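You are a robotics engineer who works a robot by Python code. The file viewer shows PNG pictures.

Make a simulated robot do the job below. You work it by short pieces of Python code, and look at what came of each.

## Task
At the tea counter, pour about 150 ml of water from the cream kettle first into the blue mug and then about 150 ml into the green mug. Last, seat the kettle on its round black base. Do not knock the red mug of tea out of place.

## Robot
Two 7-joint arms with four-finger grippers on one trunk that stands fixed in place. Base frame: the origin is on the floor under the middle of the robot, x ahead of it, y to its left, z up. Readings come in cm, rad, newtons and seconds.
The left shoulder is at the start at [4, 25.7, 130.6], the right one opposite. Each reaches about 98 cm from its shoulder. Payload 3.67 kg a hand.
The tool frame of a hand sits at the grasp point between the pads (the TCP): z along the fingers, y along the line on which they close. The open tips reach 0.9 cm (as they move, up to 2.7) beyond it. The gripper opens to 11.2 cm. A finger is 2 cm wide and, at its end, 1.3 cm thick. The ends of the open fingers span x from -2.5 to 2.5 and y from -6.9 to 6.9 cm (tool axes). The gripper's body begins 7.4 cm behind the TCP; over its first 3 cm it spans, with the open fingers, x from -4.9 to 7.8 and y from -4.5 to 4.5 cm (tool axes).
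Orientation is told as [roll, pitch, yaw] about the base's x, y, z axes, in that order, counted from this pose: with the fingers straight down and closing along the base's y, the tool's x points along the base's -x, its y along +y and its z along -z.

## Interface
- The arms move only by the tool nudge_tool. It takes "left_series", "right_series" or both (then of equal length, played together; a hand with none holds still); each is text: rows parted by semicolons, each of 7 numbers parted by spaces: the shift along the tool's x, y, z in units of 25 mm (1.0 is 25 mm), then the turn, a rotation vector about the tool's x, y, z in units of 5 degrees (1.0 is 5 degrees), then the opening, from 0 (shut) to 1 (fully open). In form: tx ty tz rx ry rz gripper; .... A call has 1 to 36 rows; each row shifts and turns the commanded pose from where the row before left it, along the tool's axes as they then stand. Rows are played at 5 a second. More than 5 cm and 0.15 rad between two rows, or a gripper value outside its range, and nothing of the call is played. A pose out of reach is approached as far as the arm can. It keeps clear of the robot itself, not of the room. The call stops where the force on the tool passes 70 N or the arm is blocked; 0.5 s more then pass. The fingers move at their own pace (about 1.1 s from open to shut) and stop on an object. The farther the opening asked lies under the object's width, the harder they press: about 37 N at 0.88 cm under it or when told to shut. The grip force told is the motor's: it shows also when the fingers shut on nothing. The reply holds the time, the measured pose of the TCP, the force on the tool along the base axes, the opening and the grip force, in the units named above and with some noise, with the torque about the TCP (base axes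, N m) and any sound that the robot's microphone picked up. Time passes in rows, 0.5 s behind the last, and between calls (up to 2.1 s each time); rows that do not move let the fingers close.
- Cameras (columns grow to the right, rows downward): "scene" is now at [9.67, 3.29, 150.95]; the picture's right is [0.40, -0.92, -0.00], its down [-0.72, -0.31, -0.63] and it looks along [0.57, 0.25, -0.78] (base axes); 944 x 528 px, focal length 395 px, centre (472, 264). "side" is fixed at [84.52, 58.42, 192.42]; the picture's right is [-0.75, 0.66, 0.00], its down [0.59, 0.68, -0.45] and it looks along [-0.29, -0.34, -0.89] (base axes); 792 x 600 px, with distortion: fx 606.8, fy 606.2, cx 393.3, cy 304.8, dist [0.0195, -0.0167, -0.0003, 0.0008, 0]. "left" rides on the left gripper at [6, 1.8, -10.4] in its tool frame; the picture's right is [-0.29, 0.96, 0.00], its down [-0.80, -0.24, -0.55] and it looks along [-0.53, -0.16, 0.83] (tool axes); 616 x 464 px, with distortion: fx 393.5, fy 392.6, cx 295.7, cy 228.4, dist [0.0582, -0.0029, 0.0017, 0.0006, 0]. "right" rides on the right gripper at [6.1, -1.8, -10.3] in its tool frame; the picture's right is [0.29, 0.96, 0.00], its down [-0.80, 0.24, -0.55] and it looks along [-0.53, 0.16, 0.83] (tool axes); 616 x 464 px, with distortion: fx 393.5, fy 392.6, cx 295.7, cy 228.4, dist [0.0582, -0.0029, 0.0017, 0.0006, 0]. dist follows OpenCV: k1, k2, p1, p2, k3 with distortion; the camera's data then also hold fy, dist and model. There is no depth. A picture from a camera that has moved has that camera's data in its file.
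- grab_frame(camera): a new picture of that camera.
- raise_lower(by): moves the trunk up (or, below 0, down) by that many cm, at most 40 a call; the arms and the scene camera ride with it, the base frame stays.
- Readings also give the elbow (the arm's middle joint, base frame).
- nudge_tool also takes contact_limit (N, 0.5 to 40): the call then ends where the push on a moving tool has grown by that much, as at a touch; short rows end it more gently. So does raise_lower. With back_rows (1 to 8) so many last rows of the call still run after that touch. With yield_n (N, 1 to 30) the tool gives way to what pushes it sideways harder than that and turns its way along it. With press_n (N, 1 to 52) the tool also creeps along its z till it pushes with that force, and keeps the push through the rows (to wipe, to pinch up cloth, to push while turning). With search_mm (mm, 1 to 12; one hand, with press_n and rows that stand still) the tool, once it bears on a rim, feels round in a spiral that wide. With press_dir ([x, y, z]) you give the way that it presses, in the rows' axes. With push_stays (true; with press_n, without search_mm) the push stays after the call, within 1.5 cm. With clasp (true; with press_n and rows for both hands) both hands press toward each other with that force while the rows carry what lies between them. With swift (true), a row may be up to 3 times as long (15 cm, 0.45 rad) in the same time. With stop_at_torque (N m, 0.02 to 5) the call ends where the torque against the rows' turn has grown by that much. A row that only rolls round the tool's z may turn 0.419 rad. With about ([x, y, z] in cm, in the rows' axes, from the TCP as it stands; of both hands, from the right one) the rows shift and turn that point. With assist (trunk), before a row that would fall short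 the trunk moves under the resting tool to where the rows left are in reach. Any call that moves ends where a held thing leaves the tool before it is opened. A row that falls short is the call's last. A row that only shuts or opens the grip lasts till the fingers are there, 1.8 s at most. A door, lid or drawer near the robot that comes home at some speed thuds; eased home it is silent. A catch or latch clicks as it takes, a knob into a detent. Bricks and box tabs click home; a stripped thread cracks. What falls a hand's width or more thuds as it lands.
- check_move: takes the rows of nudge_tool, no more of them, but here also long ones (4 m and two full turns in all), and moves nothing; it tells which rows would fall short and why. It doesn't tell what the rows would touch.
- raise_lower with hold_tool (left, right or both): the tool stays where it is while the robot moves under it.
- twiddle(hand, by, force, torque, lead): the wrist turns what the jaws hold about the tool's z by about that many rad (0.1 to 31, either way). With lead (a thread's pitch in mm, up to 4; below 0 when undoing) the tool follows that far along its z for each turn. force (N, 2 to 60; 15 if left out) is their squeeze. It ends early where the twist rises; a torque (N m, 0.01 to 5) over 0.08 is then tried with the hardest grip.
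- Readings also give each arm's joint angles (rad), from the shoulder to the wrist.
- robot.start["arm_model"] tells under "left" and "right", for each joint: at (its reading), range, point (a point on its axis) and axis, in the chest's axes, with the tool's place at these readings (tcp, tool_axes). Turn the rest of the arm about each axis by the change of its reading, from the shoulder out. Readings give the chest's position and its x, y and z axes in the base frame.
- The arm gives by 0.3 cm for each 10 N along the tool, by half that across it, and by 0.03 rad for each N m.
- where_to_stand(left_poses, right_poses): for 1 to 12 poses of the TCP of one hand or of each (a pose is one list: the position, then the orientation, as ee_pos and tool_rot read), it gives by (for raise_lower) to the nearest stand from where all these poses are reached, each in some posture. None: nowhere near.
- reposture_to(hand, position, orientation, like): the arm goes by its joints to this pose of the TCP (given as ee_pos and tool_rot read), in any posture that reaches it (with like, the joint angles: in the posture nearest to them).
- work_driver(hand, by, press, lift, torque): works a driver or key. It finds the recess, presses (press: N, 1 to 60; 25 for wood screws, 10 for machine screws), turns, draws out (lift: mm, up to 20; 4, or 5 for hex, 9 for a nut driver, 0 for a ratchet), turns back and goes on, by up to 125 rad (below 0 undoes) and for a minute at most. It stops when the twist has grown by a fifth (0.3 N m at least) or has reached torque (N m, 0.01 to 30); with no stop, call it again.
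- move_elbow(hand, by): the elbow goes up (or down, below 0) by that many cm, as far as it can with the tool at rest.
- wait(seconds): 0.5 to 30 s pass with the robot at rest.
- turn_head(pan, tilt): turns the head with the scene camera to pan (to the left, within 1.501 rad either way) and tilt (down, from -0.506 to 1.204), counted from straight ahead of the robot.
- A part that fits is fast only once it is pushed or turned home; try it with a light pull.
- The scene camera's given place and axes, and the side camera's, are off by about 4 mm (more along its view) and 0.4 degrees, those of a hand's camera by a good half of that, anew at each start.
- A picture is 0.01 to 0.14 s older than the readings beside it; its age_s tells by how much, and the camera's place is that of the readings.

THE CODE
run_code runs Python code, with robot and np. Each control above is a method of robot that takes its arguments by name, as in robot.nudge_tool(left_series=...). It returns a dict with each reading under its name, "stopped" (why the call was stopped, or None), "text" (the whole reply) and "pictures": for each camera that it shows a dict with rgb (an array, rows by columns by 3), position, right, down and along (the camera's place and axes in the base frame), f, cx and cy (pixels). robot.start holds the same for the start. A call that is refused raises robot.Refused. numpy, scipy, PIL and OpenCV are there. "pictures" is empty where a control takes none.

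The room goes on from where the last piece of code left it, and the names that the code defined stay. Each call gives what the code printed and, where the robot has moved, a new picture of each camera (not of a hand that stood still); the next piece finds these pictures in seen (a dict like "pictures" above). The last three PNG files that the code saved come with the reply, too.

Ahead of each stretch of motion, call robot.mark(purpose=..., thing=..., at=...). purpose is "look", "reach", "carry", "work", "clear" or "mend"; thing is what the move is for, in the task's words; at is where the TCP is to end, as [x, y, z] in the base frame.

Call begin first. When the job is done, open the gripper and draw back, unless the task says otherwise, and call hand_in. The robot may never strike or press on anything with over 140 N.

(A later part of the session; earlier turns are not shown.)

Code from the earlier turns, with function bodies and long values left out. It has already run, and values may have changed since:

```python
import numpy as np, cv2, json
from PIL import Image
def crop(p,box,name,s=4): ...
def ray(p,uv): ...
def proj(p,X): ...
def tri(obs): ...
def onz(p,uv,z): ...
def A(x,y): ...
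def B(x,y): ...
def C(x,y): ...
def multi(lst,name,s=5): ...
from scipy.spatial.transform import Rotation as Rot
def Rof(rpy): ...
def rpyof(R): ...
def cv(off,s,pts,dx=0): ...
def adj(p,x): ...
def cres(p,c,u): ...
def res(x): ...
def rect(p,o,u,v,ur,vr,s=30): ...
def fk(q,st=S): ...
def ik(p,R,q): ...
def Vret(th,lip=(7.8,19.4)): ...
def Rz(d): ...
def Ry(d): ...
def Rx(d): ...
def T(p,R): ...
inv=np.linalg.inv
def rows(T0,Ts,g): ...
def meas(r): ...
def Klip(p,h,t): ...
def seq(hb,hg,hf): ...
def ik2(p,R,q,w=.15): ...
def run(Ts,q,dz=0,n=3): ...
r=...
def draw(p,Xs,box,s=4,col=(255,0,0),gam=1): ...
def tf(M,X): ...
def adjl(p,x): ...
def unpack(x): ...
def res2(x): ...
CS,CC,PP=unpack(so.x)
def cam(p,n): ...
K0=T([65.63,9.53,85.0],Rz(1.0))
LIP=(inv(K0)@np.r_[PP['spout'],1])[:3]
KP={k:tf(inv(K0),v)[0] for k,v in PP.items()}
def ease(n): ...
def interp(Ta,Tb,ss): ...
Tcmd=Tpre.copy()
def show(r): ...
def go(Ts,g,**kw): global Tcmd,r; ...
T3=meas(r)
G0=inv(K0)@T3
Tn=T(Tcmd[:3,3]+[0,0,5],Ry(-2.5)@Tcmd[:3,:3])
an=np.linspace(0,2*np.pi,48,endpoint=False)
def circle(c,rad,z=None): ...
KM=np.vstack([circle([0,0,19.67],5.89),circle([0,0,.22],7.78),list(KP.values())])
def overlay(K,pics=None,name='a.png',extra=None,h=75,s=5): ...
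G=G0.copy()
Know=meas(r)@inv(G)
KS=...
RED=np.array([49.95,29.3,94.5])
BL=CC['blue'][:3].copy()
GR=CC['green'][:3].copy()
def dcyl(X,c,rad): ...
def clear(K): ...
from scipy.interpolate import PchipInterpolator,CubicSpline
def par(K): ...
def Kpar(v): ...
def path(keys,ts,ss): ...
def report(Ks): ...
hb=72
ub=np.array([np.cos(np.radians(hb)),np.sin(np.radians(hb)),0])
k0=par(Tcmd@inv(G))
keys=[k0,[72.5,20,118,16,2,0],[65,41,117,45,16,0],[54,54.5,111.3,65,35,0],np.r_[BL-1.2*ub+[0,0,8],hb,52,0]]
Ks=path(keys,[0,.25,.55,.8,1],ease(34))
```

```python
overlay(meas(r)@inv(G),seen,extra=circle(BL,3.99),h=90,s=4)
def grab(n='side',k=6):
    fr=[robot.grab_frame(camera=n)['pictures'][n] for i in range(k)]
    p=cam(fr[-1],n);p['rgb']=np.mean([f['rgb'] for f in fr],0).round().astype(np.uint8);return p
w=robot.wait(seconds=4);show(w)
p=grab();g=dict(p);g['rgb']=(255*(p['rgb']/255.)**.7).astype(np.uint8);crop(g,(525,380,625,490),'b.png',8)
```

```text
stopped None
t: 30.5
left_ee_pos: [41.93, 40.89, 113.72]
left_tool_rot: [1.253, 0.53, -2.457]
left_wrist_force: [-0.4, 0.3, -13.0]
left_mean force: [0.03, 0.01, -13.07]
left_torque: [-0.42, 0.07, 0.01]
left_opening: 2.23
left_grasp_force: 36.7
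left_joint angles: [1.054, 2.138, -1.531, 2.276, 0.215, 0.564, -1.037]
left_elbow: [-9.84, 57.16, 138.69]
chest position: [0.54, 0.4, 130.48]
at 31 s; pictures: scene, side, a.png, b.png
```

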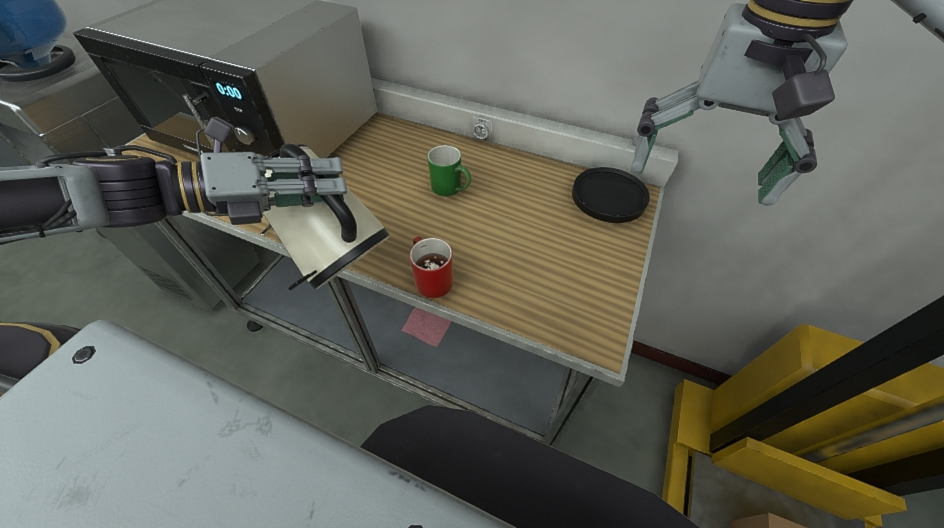

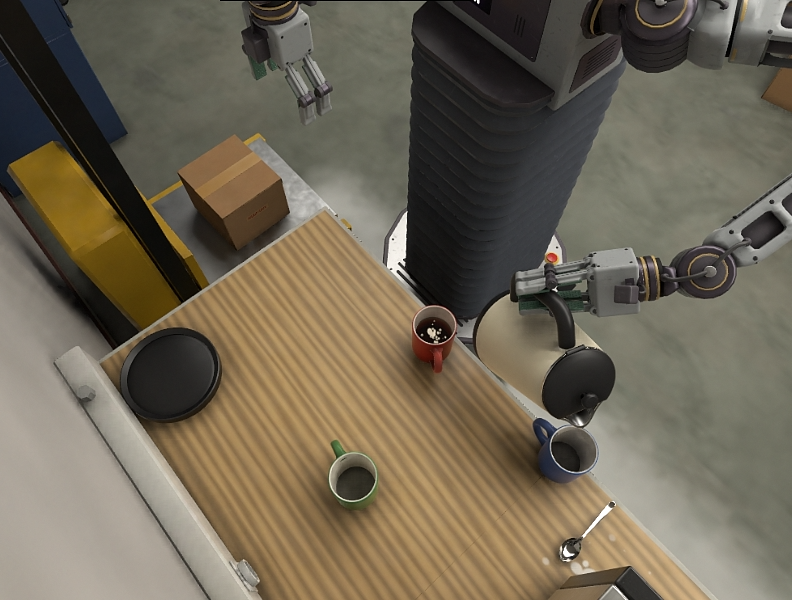

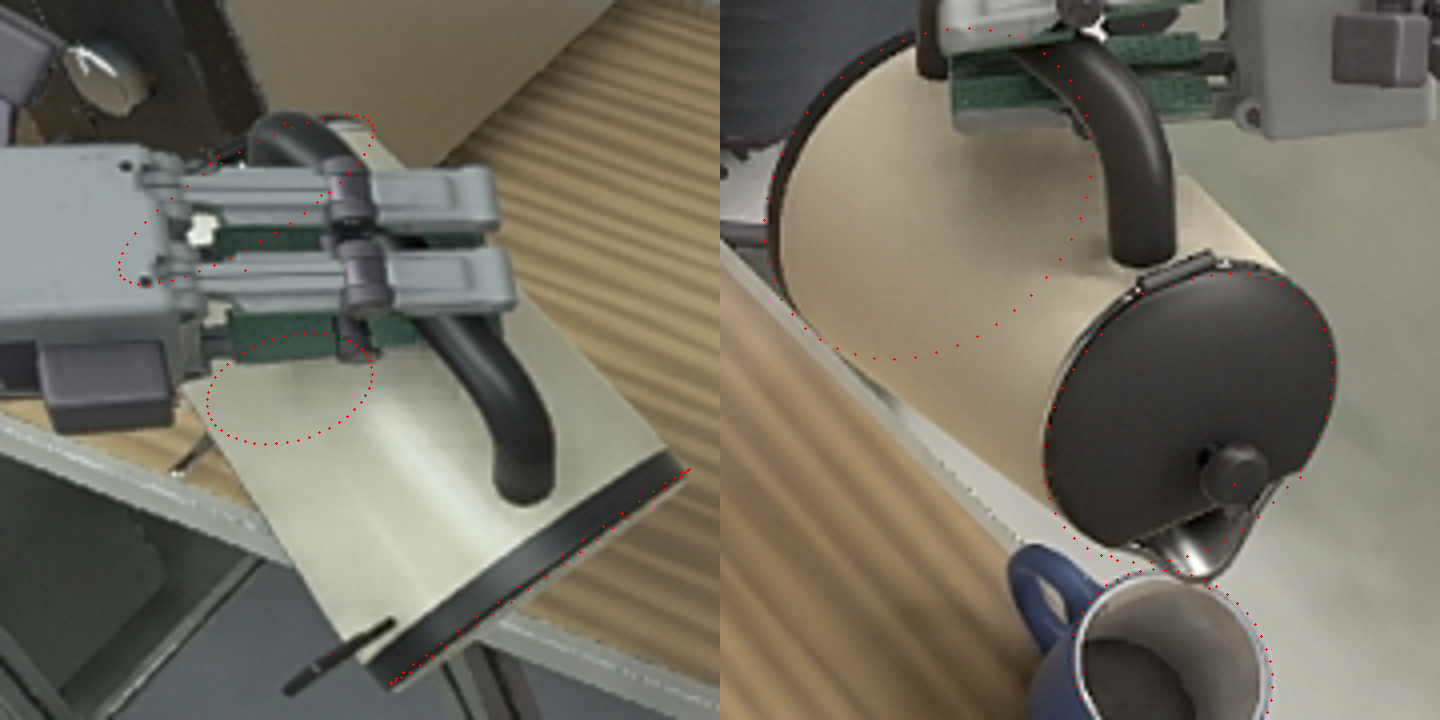

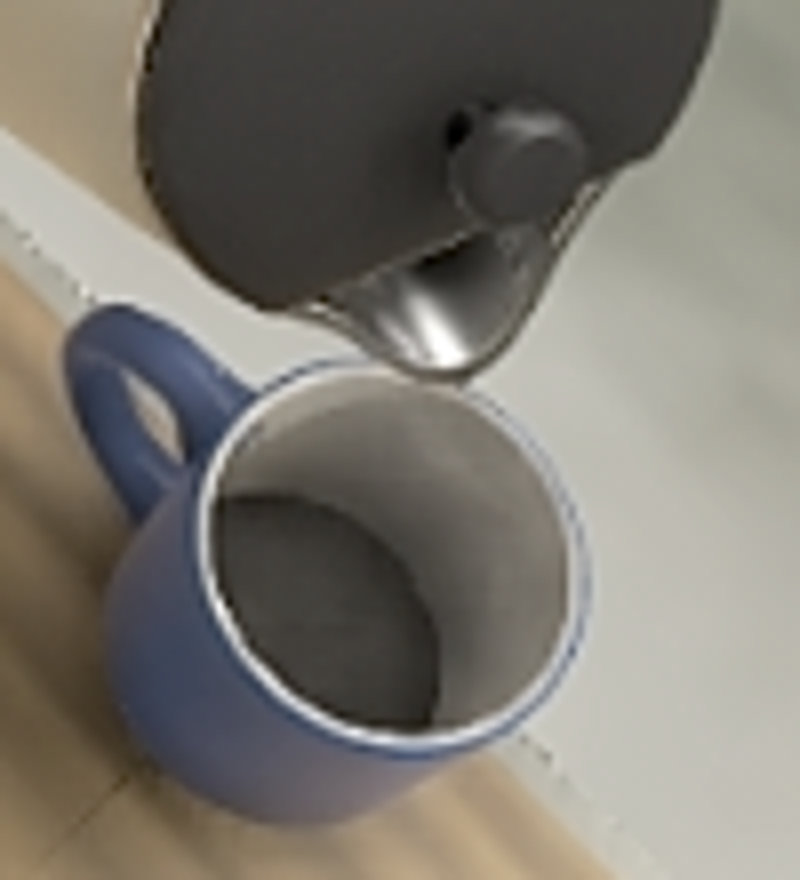

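```python
blue_empty=p;W=[('pre',4,-13.07),('lift',1.4,-12.86)]
def Kp(c,h,t,dz,back=1.0):return Kpar(np.r_[c-back*np.array([np.cos(np.radians(h)),np.sin(np.radians(h)),0])+[0,0,dz],h,t,0])
for t in(55,60,65,70,75,80,85):print(t,[(dz,clear(Kp(BL,hb,t,dz)).tolist()) for dz in(2,3,4,5)])
Ks=[Kp(BL,hb,62,4),Kp(BL,hb,75,2.5),Kp(BL,hb,85,2.5),Kp(BL,hb,55,9),Kpar(np.r_[63,54,110,72,50,0]),Kp(GR,72,60,7),Kp(GR,72,75,2.5),Kp(GR,72,90,2.5),Kp(GR,72,50,10),Kpar(np.r_[85,25,112,55,20,0]),T([88,4,92],Rz(35)),T([90.6,2.2,86.5],Rz(28))]
print(robot.check_move(left_series=rows(Tcmd,[K@G for K in Ks],0))['text'])
```

```text
55 [(2, [2.7, 0.2, 23.7, 0.4]), (3, [2.9, 1.1, 23.8, 1.4]), (4, [3.2, 1.7, 23.9, 2.4]), (5, [3.5, 2.4, 24.0, 3.4])]
60 [(2, [3.0, 0.8, 23.8, 1.9]), (3, [3.4, 1.6, 23.9, 2.9]), (4, [3.6, 2.4, 24.1, 3.9]), (5, [4.0, 3.2, 24.2, 4.9])]
65 [(2, [3.5, 1.3, 23.9, 3.4]), (3, [3.8, 2.2, 24.1, 4.4]), (4, [4.2, 3.0, 24.2, 5.4]), (5, [4.6, 3.9, 24.4, 6.4])]
70 [(2, [4.0, 1.7, 24.1, 5.0]), (3, [4.4, 2.7, 24.3, 6.0]), (4, [4.9, 3.7, 24.5, 7.0]), (5, [5.4, 4.6, 24.7, 8.0])]
75 [(2, [4.7, 2.0, 24.3, 6.6]), (3, [5.2, 3.0, 24.5, 7.6]), (4, [5.8, 4.0, 24.7, 8.6]), (5, [6.3, 5.0, 25.0, 9.6])]
80 [(2, [5.6, 2.0, 24.5, 8.2]), (3, [6.1, 3.0, 24.7, 9.2]), (4, [6.6, 4.0, 25.0, 10.2]), (5, [7.1, 5.0, 25.3, 11.2])]
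85 [(2, [6.5, 2.0, 24.7, 9.9]), (3, [7.0, 3.0, 25.0, 10.9]), (4, [7.5, 4.0, 25.3, 11.9]), (5, [8.2, 5.0, 25.7, 12.9])]
every row is in reach
at 31 s; pictures: scene, side
```

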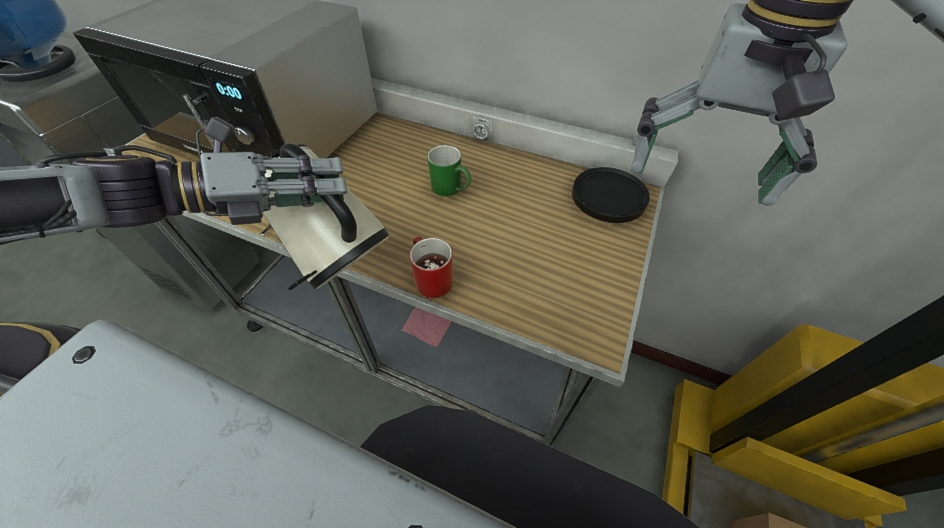

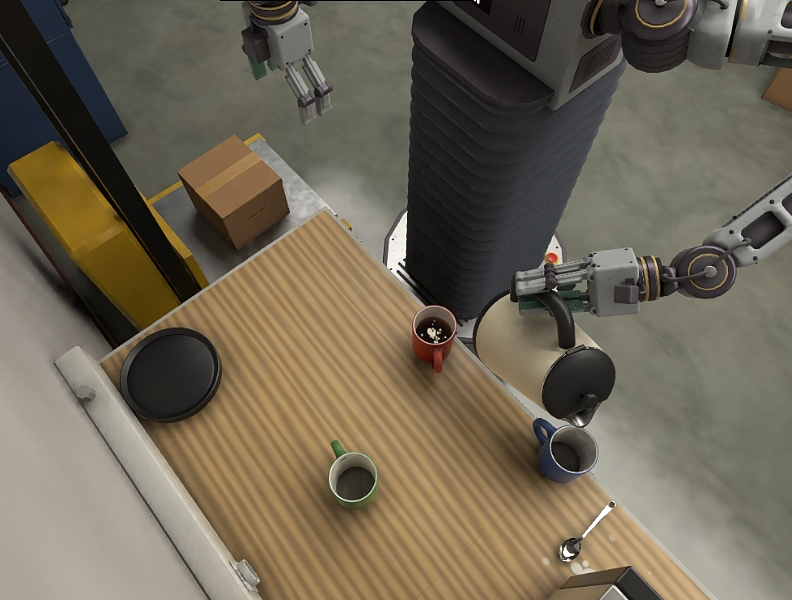

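```python
def dzf(t):return float(np.interp(t,[52,58,64,70,80],[8,4.6,3.1,2.5,2.3]))
def tilt(c,h,t0,t1,n,hold=0,back=.9,lin=False):
    ss=np.linspace(0,1,n+1)[1:] if lin else ease(n)
    Ts=[Kp(c,h,t0+(t1-t0)*s,dzf(t0+(t1-t0)*s),back)@G for s in ss]
    go(Ts+[Ts[-1]]*hold,0);print('kettle',par(meas(r)@inv(G)).round(2))
def look(box,name='b.png',s=8):
    p=grab();g=dict(p);g['rgb']=(255*(p['rgb']/255.)**.7).astype(np.uint8);crop(g,box,name,s);return p
robot.mark(purpose='work',thing='pour water into the blue mug',at=(Kp(BL,hb,73,2.5)@G)[:3,3].tolist())
tilt(BL,hb,52,64,14,8);p=look((525,380,625,490))
```

```text
stopped None
t: 35.0
left_ee_pos: [42.73, 43.75, 112.43]
left_tool_rot: [1.376, 0.349, -2.402]
left_wrist_force: [-0.3, 0.5, -13.4]
left_mean force: [0.11, 0.14, -13.27]
left_torque: [-0.12, -0.01, 0.0]
left_opening: 2.23
left_grasp_force: 36.8
left_joint angles: [1.056, 2.063, -1.593, 2.135, 0.307, 0.721, -0.97]
left_elbow: [-7.92, 57.93, 137.44]
left joints allow a turn about the tool's z of: [2.967, -4.538]
chest position: [0.55, 0.42, 130.48]
err [-0.08 -0.07 -0.03] [-0.01 -0.04  0.08]
kettle [47.56 59.06 97.57 71.99 64.   -0.1 ]
at 35 s; pictures: scene, left, side, b.png
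```

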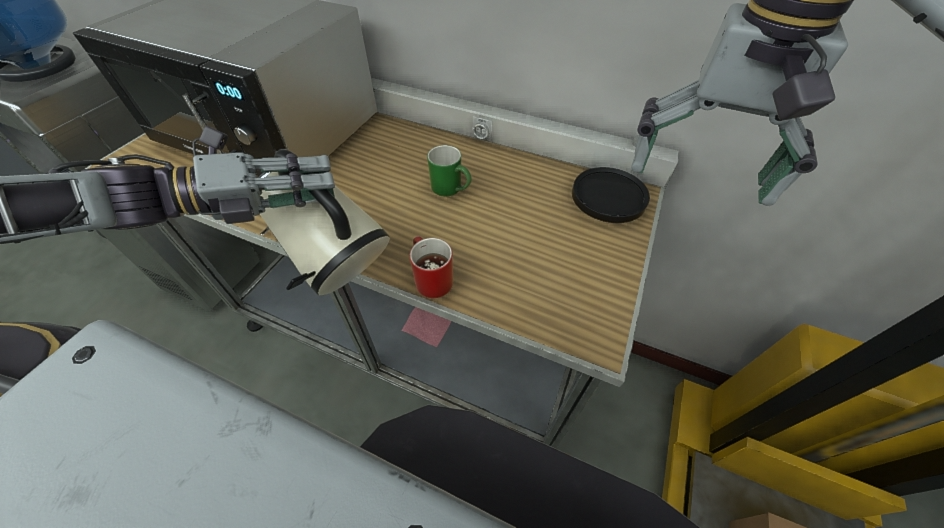

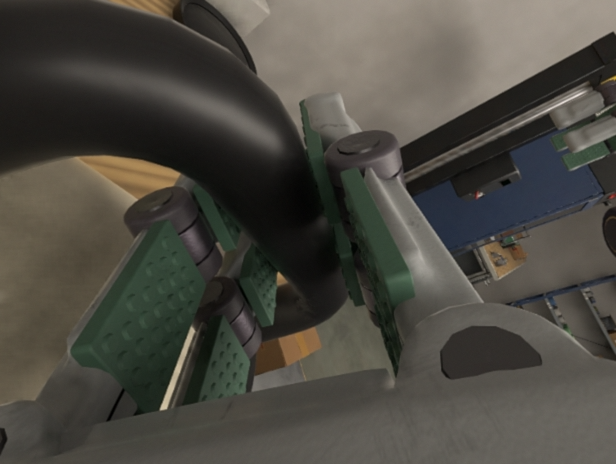

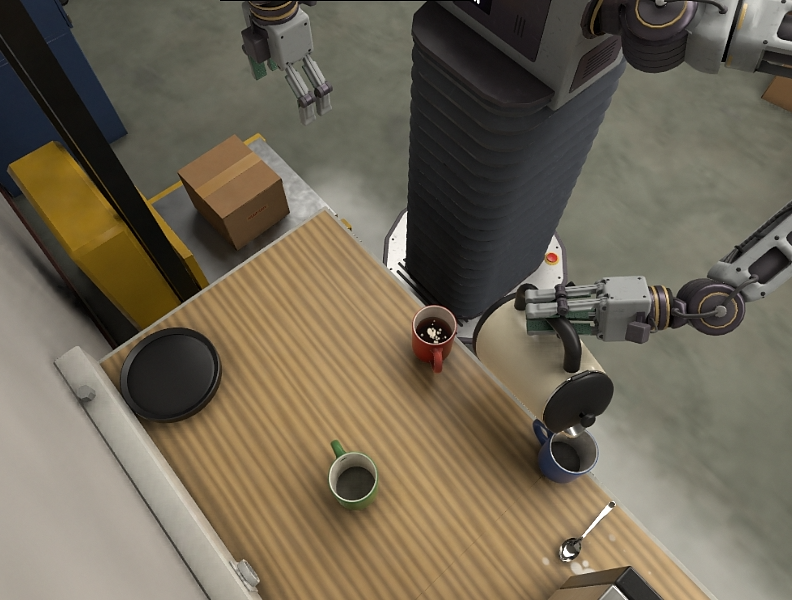

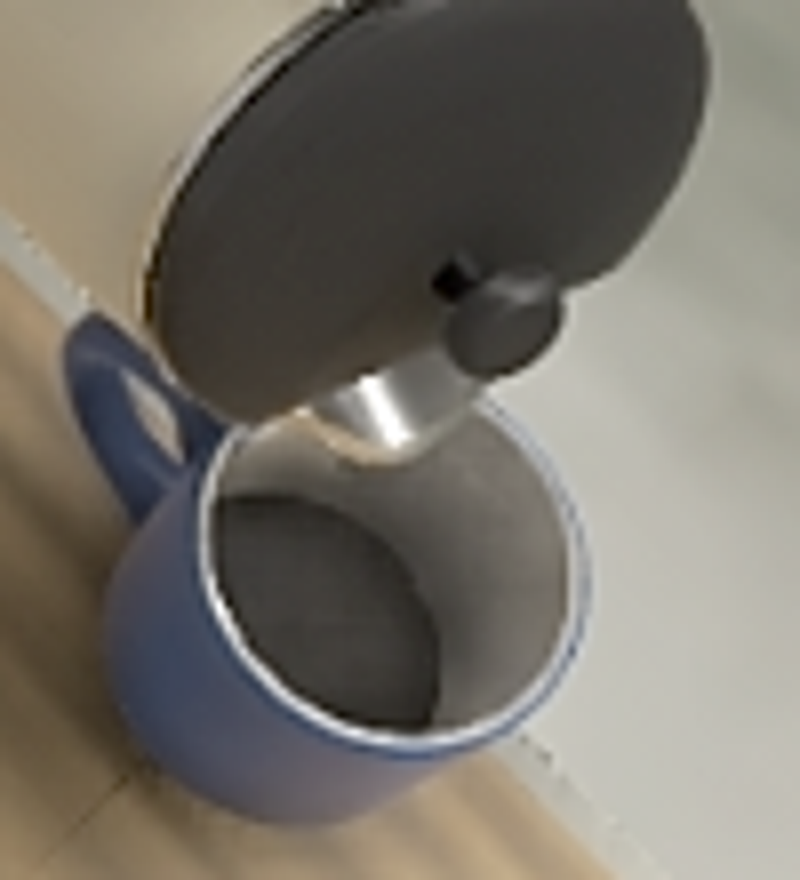

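```python
tilt(BL,hb,64,67,6,6);p=look((525,380,625,490))
```

```text
stopped None
t: 37.5
left_ee_pos: [43.04, 44.55, 112.79]
left_tool_rot: [1.401, 0.303, -2.395]
left_wrist_force: [0.3, 0.3, -12.5]
left_mean force: [0.35, -0.13, -13.33]
left_torque: [-0.08, -0.02, 0.01]
left_opening: 2.23
left_grasp_force: 36.9
left_joint angles: [1.047, 2.051, -1.583, 2.103, 0.321, 0.759, -0.925]
left_elbow: [-7.5, 58.3, 136.81]
left joints allow a turn about the tool's z of: [3.142, -4.538]
chest position: [0.55, 0.42, 130.48]
err [-0.02 -0.03 -0.19] [0.06 0.05 0.02]
kettle [47.62 59.11 97.12 72.18 66.96  0.18]
at 38 s; pictures: scene, left, side, b.png
```

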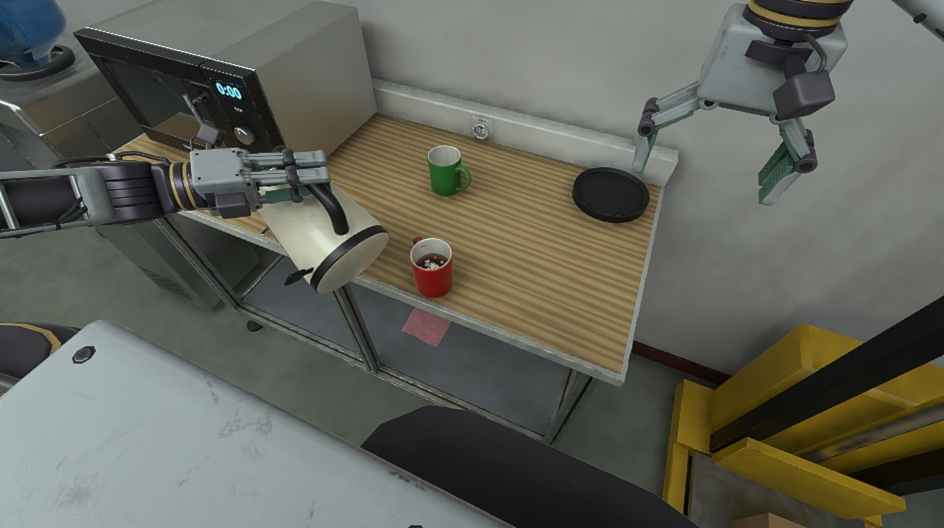

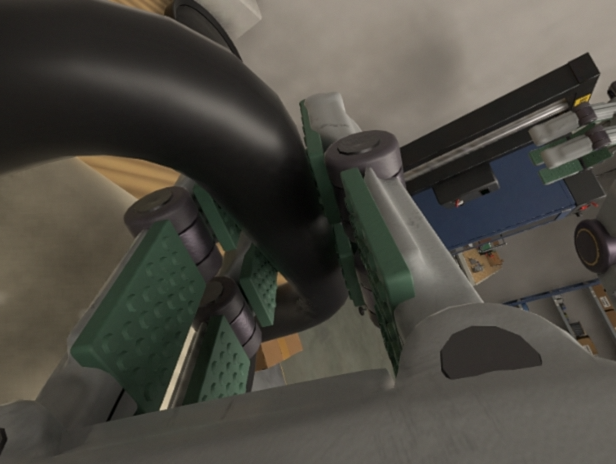

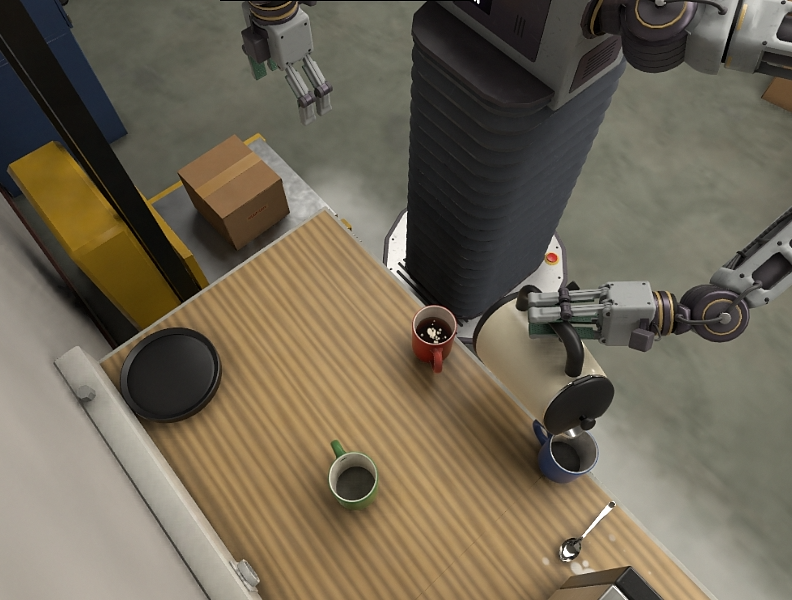

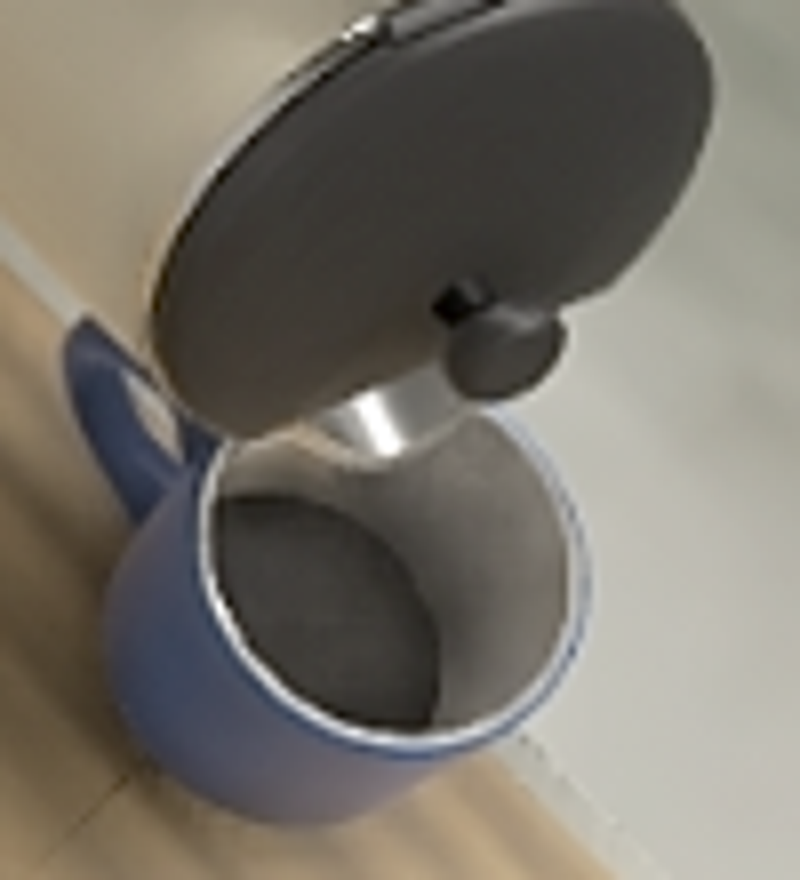

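```python
tilt(BL,hb,67,70.2,6,6);p=look((525,380,625,490))
```

```text
stopped None
t: 40.0
left_ee_pos: [43.32, 45.34, 113.49]
left_tool_rot: [1.427, 0.257, -2.389]
left_wrist_force: [0.2, -0.9, -12.8]
left_mean force: [-0.07, -0.32, -12.98]
left_torque: [0.04, -0.06, 0.01]
left_opening: 2.23
left_grasp_force: 36.3
left_joint angles: [1.042, 2.042, -1.571, 2.072, 0.335, 0.798, -0.878]
left_elbow: [-7.26, 58.41, 137.3]
left joints allow a turn about the tool's z of: [3.142, -4.363]
chest position: [0.55, 0.43, 130.48]
err [-0.02 -0.1  -0.01] [ 0.26  0.02 -0.05]
kettle [47.65 59.1  97.04 72.21 69.96  0.28]
at 40 s; pictures: scene, left, side, b.png
```

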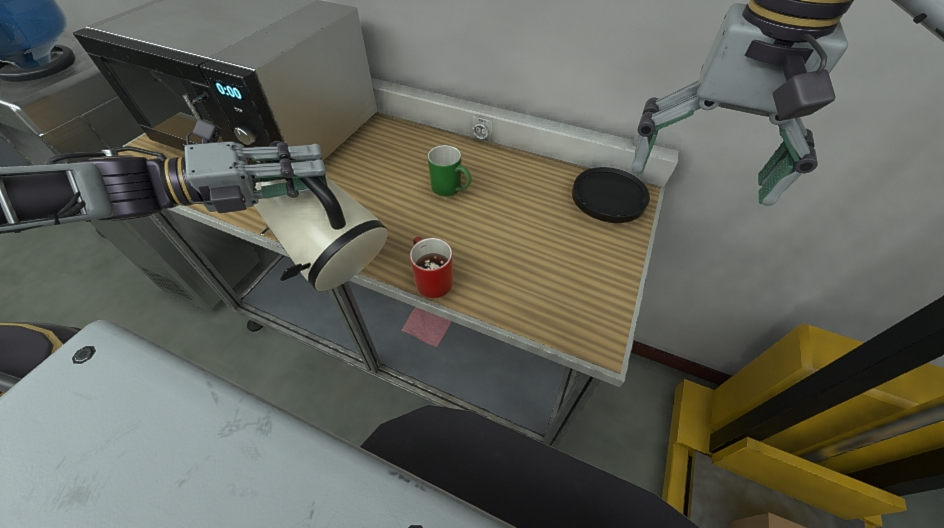

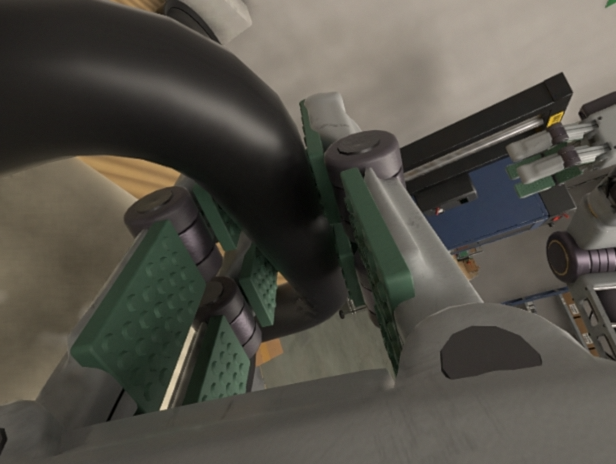

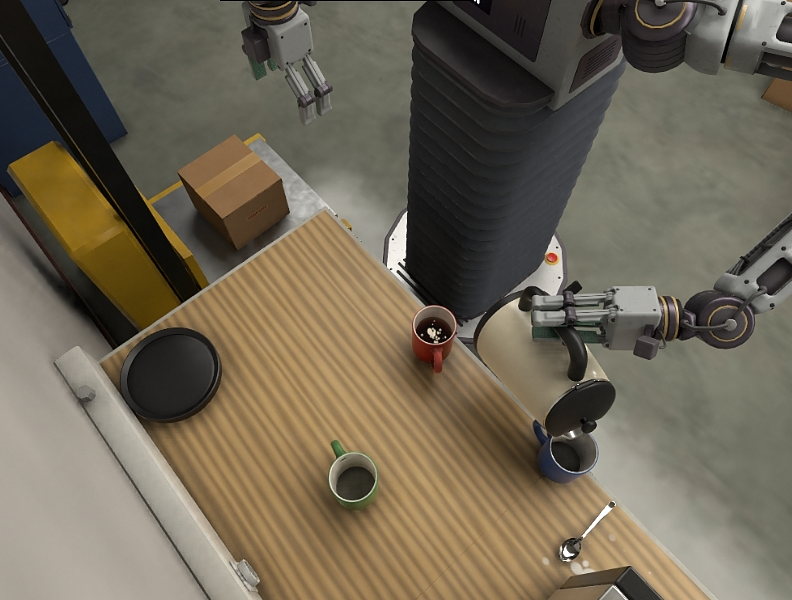

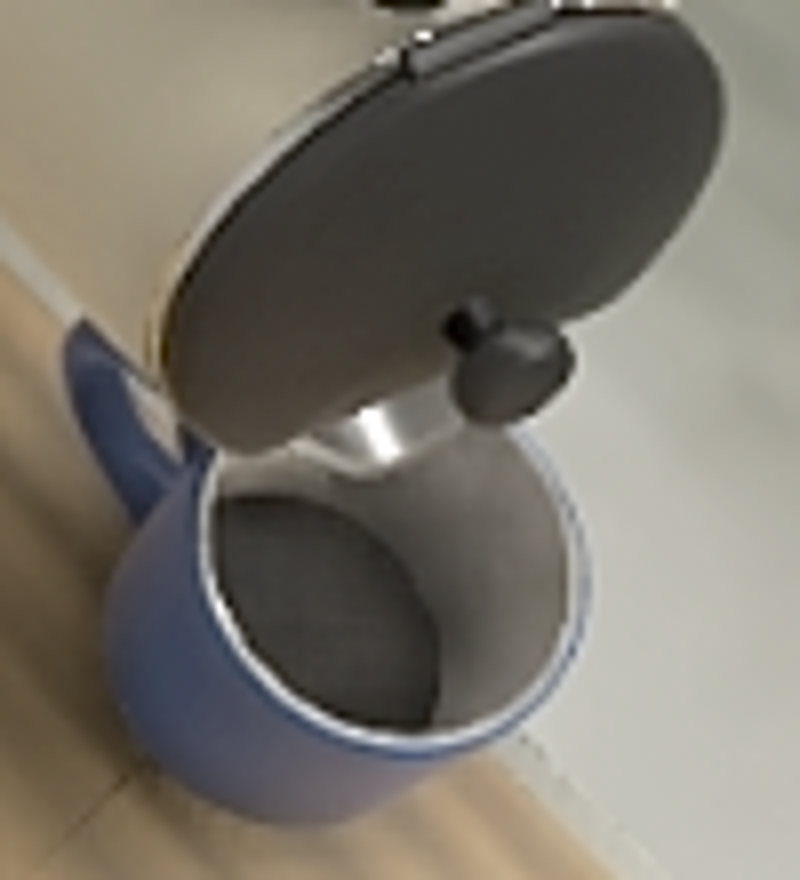

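```python
tilt(BL,hb,70.2,73.4,6,6);p=look((525,380,625,490))
```

```text
stopped None
t: 42.5
left_ee_pos: [43.72, 46.32, 114.07]
left_tool_rot: [1.459, 0.202, -2.384]
left_wrist_force: [-0.4, -0.8, -13.2]
left_mean force: [0.01, -0.01, -13.02]
left_torque: [0.1, -0.14, 0.02]
left_opening: 2.23
left_grasp_force: 36.4
left_joint angles: [1.037, 2.028, -1.562, 2.032, 0.356, 0.846, -0.824]
left_elbow: [-6.6, 58.72, 136.82]
left joints allow a turn about the tool's z of: [3.142, -4.363]
chest position: [0.55, 0.43, 130.48]
err [ 0.09 -0.02 -0.15] [-0.16  0.09 -0.19]
kettle [47.76 59.05 96.74 71.94 73.58  0.14]
at 43 s; pictures: scene, left, side, b.png
```

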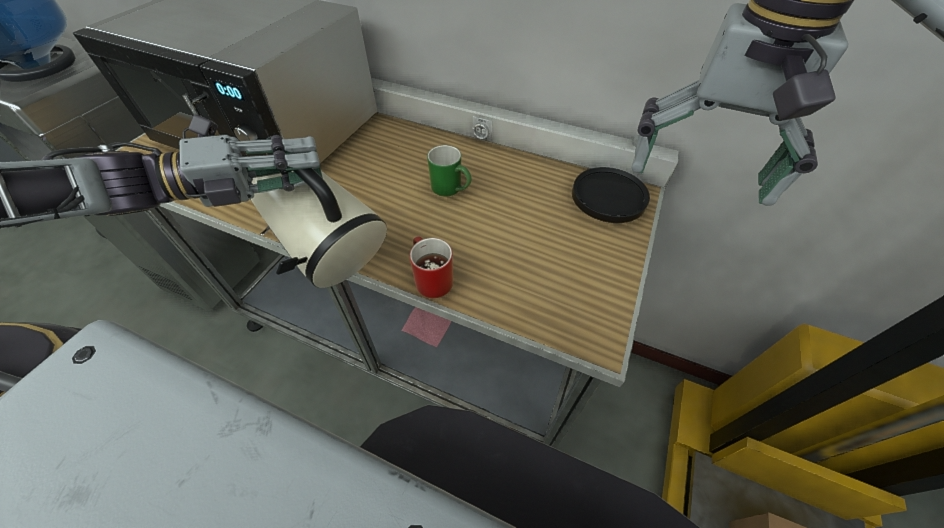

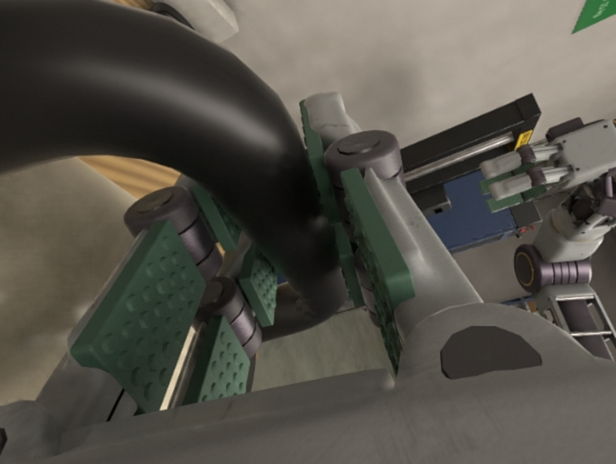

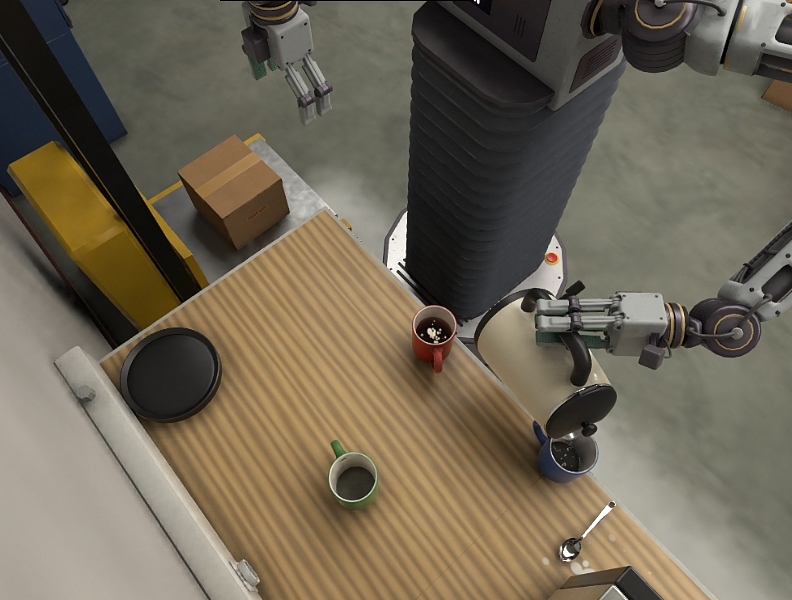

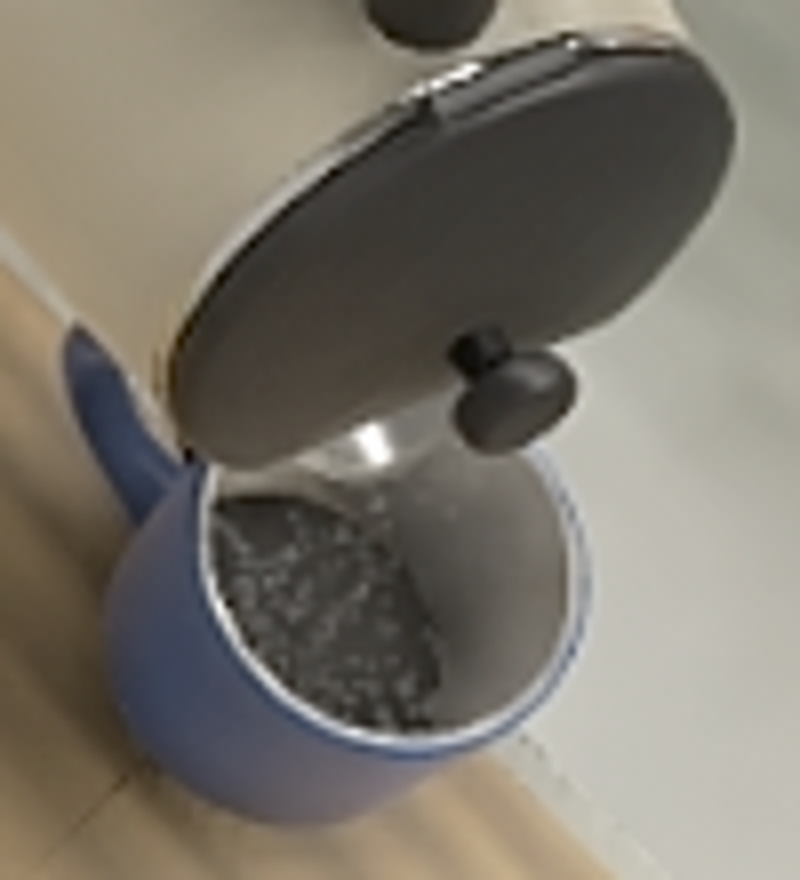

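```python
def wt(s):
    w=robot.wait(seconds=s);print(w['t'],w['left_mean force'],w['left_torque'],[l for l in w['text'].split('\n') if 'sound' in l or 'hear' in l]);return w
def look(box,name='b.png',s=8,k=1):
    p=grab(k=k);g=dict(p);g['rgb']=(255*(p['rgb']/255.)**.7).astype(np.uint8);crop(g,box,name,s);return p
wt(2);p=look((525,400,625,500))
```

```text
47.0 [-0.04, -0.09, -13.14] [0.08, -0.09, -0.02] []
at 47 s; pictures: scene, side, b.png
```

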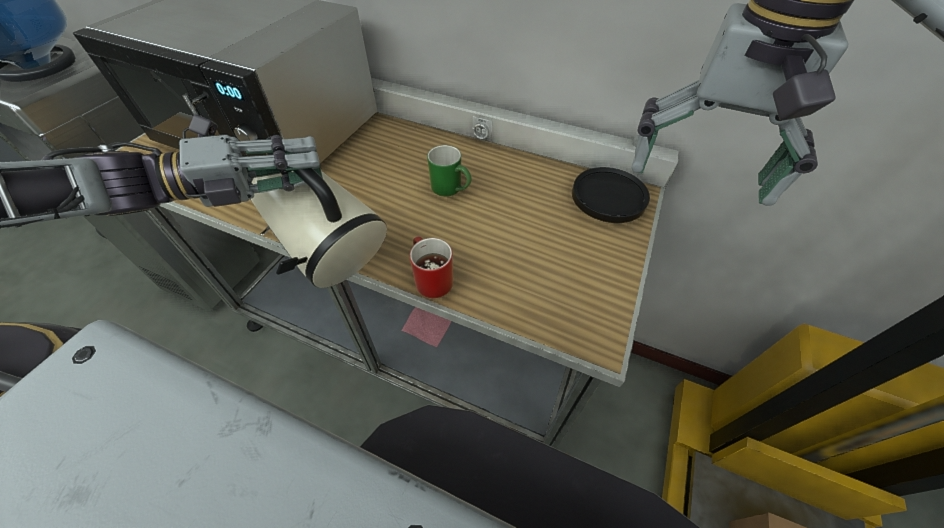

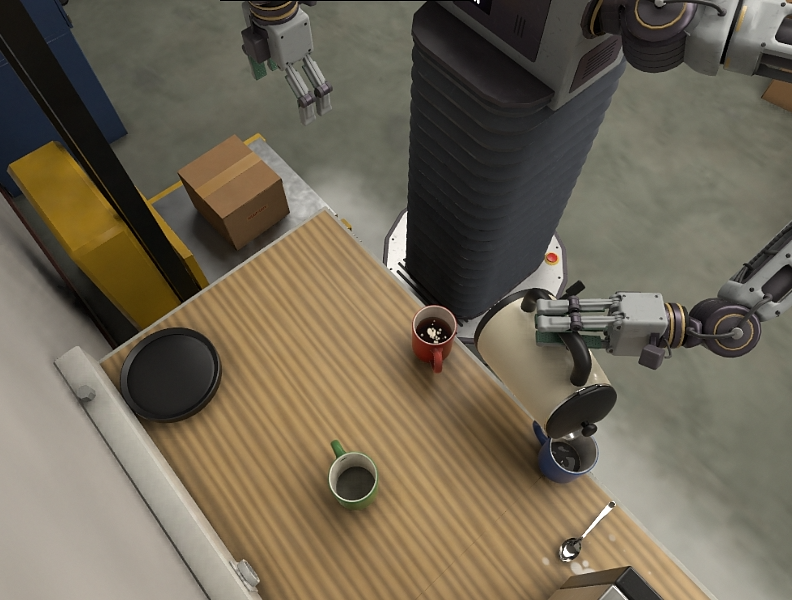

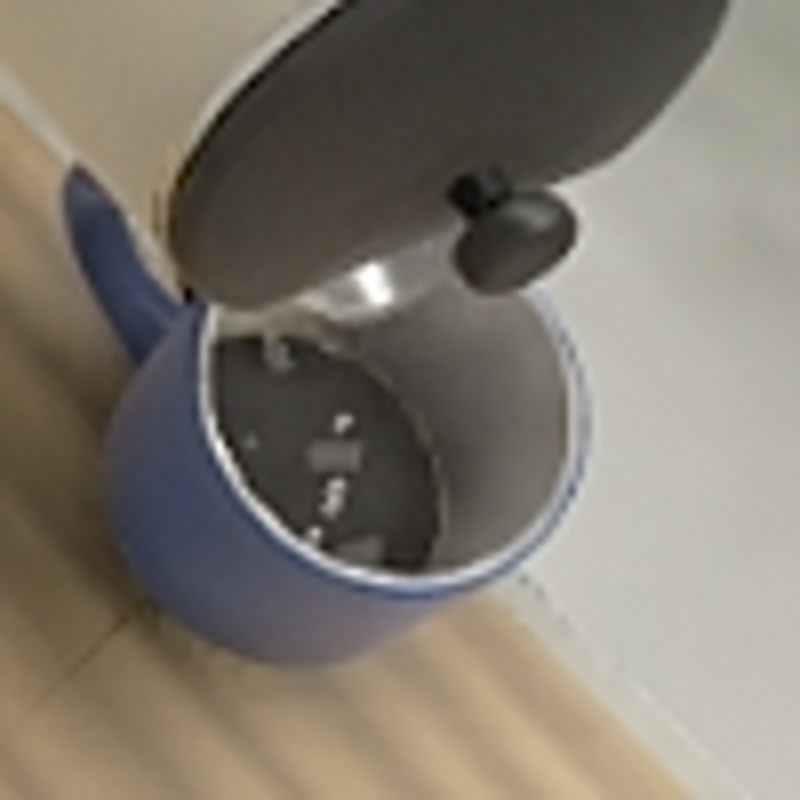

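```python
tilt(BL,hb,73.4,75.8,5,0);p=look((525,400,625,500),'a.png');wt(2);wt(2);p=look((525,400,625,500))
```

```text
stopped None
t: 50.6
left_ee_pos: [43.73, 46.94, 114.72]
left_tool_rot: [1.477, 0.166, -2.375]
left_wrist_force: [-0.7, -0.7, -13.6]
left_torque: [0.19, -0.11, -0.01]
left_opening: 2.23
left_grasp_force: 36.8
left_joint angles: [1.033, 2.026, -1.555, 2.016, 0.368, 0.869, -0.789]
left_elbow: [-6.76, 58.55, 137.23]
left joints allow a turn about the tool's z of: [3.142, -4.189]
chest position: [0.54, 0.43, 130.48]
err [-0.12 -0.1   0.01] [-0.03  0.14  0.14]
kettle [47.46 59.03 96.87 72.63 75.87  0.51]
52.9 [-0.14, -0.02, -12.93] [0.16, -0.14, -0.01] []
54.9 [0.06, 0.05, -12.85] [0.17, -0.12, -0.01] []
at 55 s; pictures: scene, left, side, a.png, b.png
```

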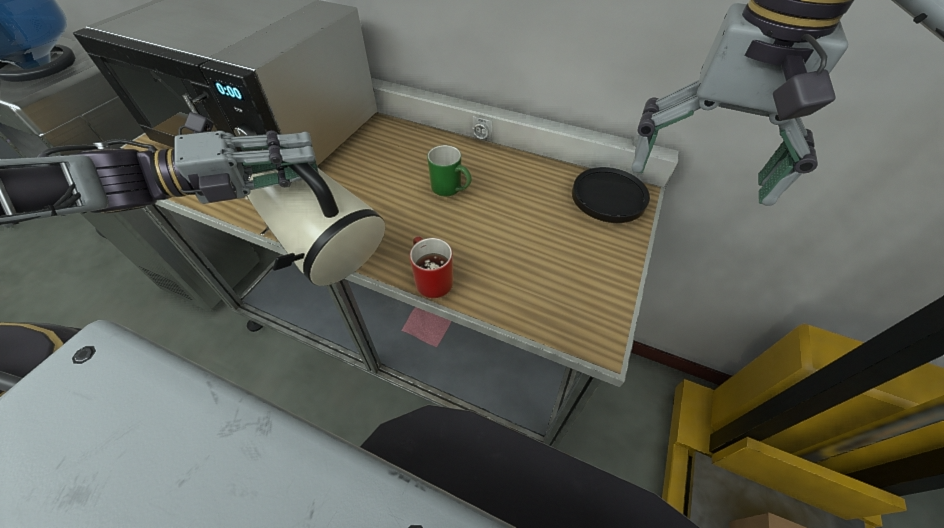

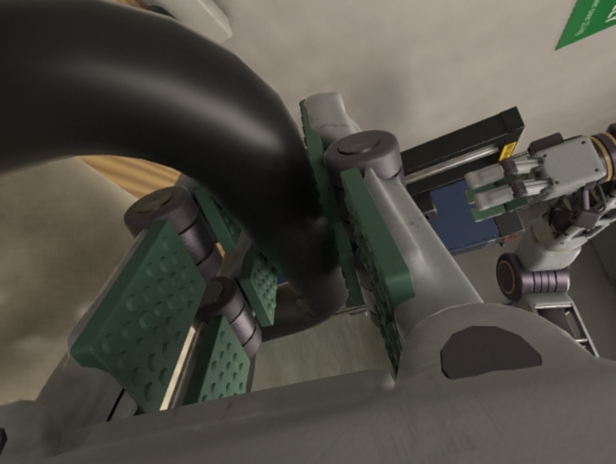

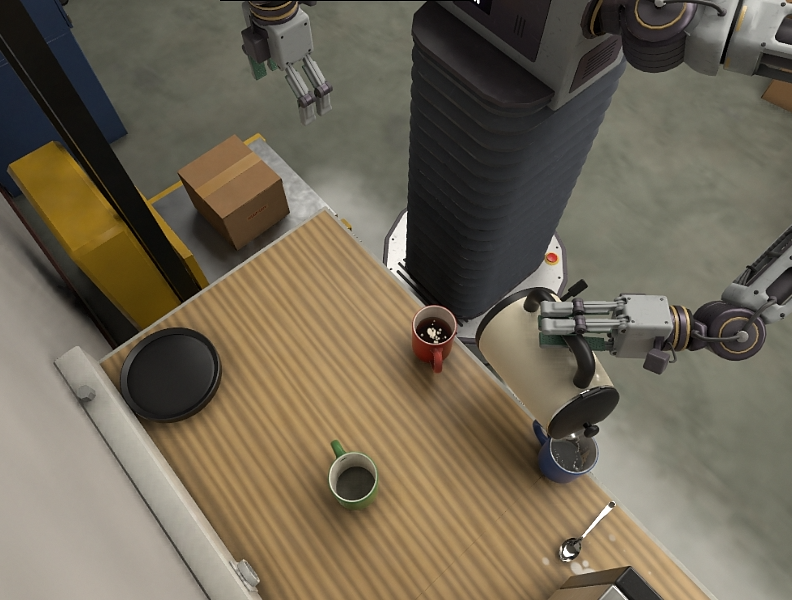

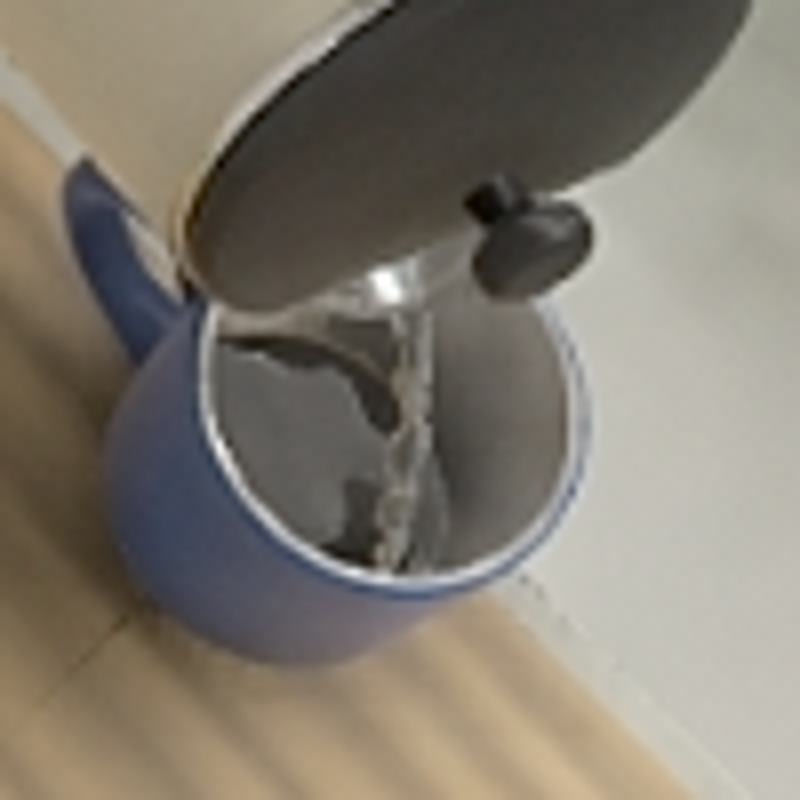

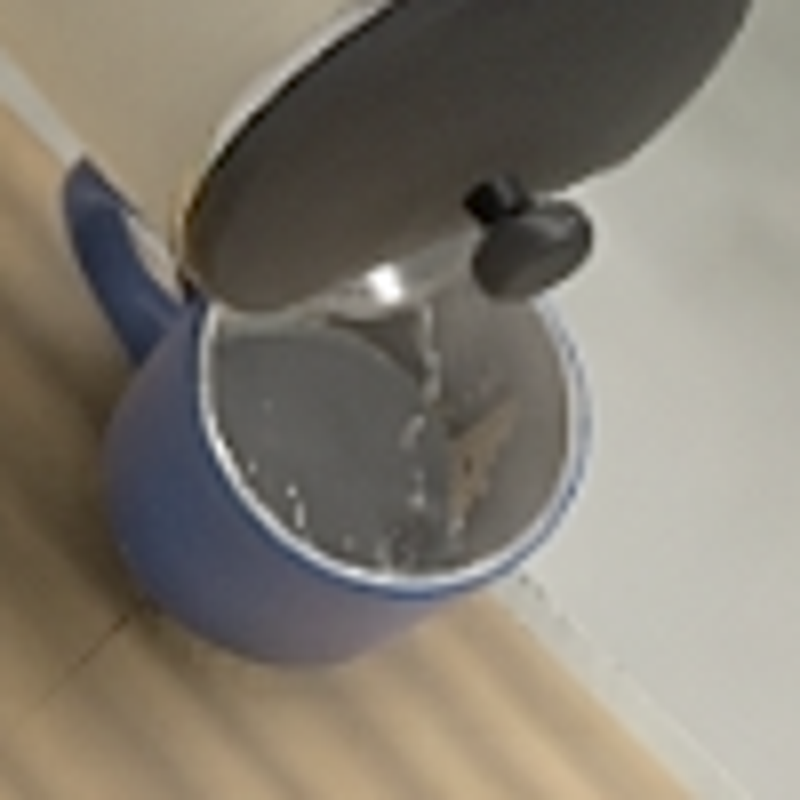

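```python
def lev(p,c,ri,box,zs,s=10):
    X=np.vstack([circle(c,ri,zz) for zz in zs])
    return np.hstack([draw(p,X[:1],box,s,gam=.7),draw(p,X,box,s,gam=.7)])
bb=(535,415,605,485)
Image.fromarray(lev(blue_empty,BL,3.6,bb,[85.7,94.5])).save('a.png')
wt(2);p=grab(k=2)
Image.fromarray(lev(p,BL,3.6,bb,[85.7,87.55,89.4])).save('b.png')
```

```text
59.1 [0.02, -0.05, -12.7] [0.14, -0.12, -0.01] []
at 59 s; pictures: scene, side, a.png, b.png
```

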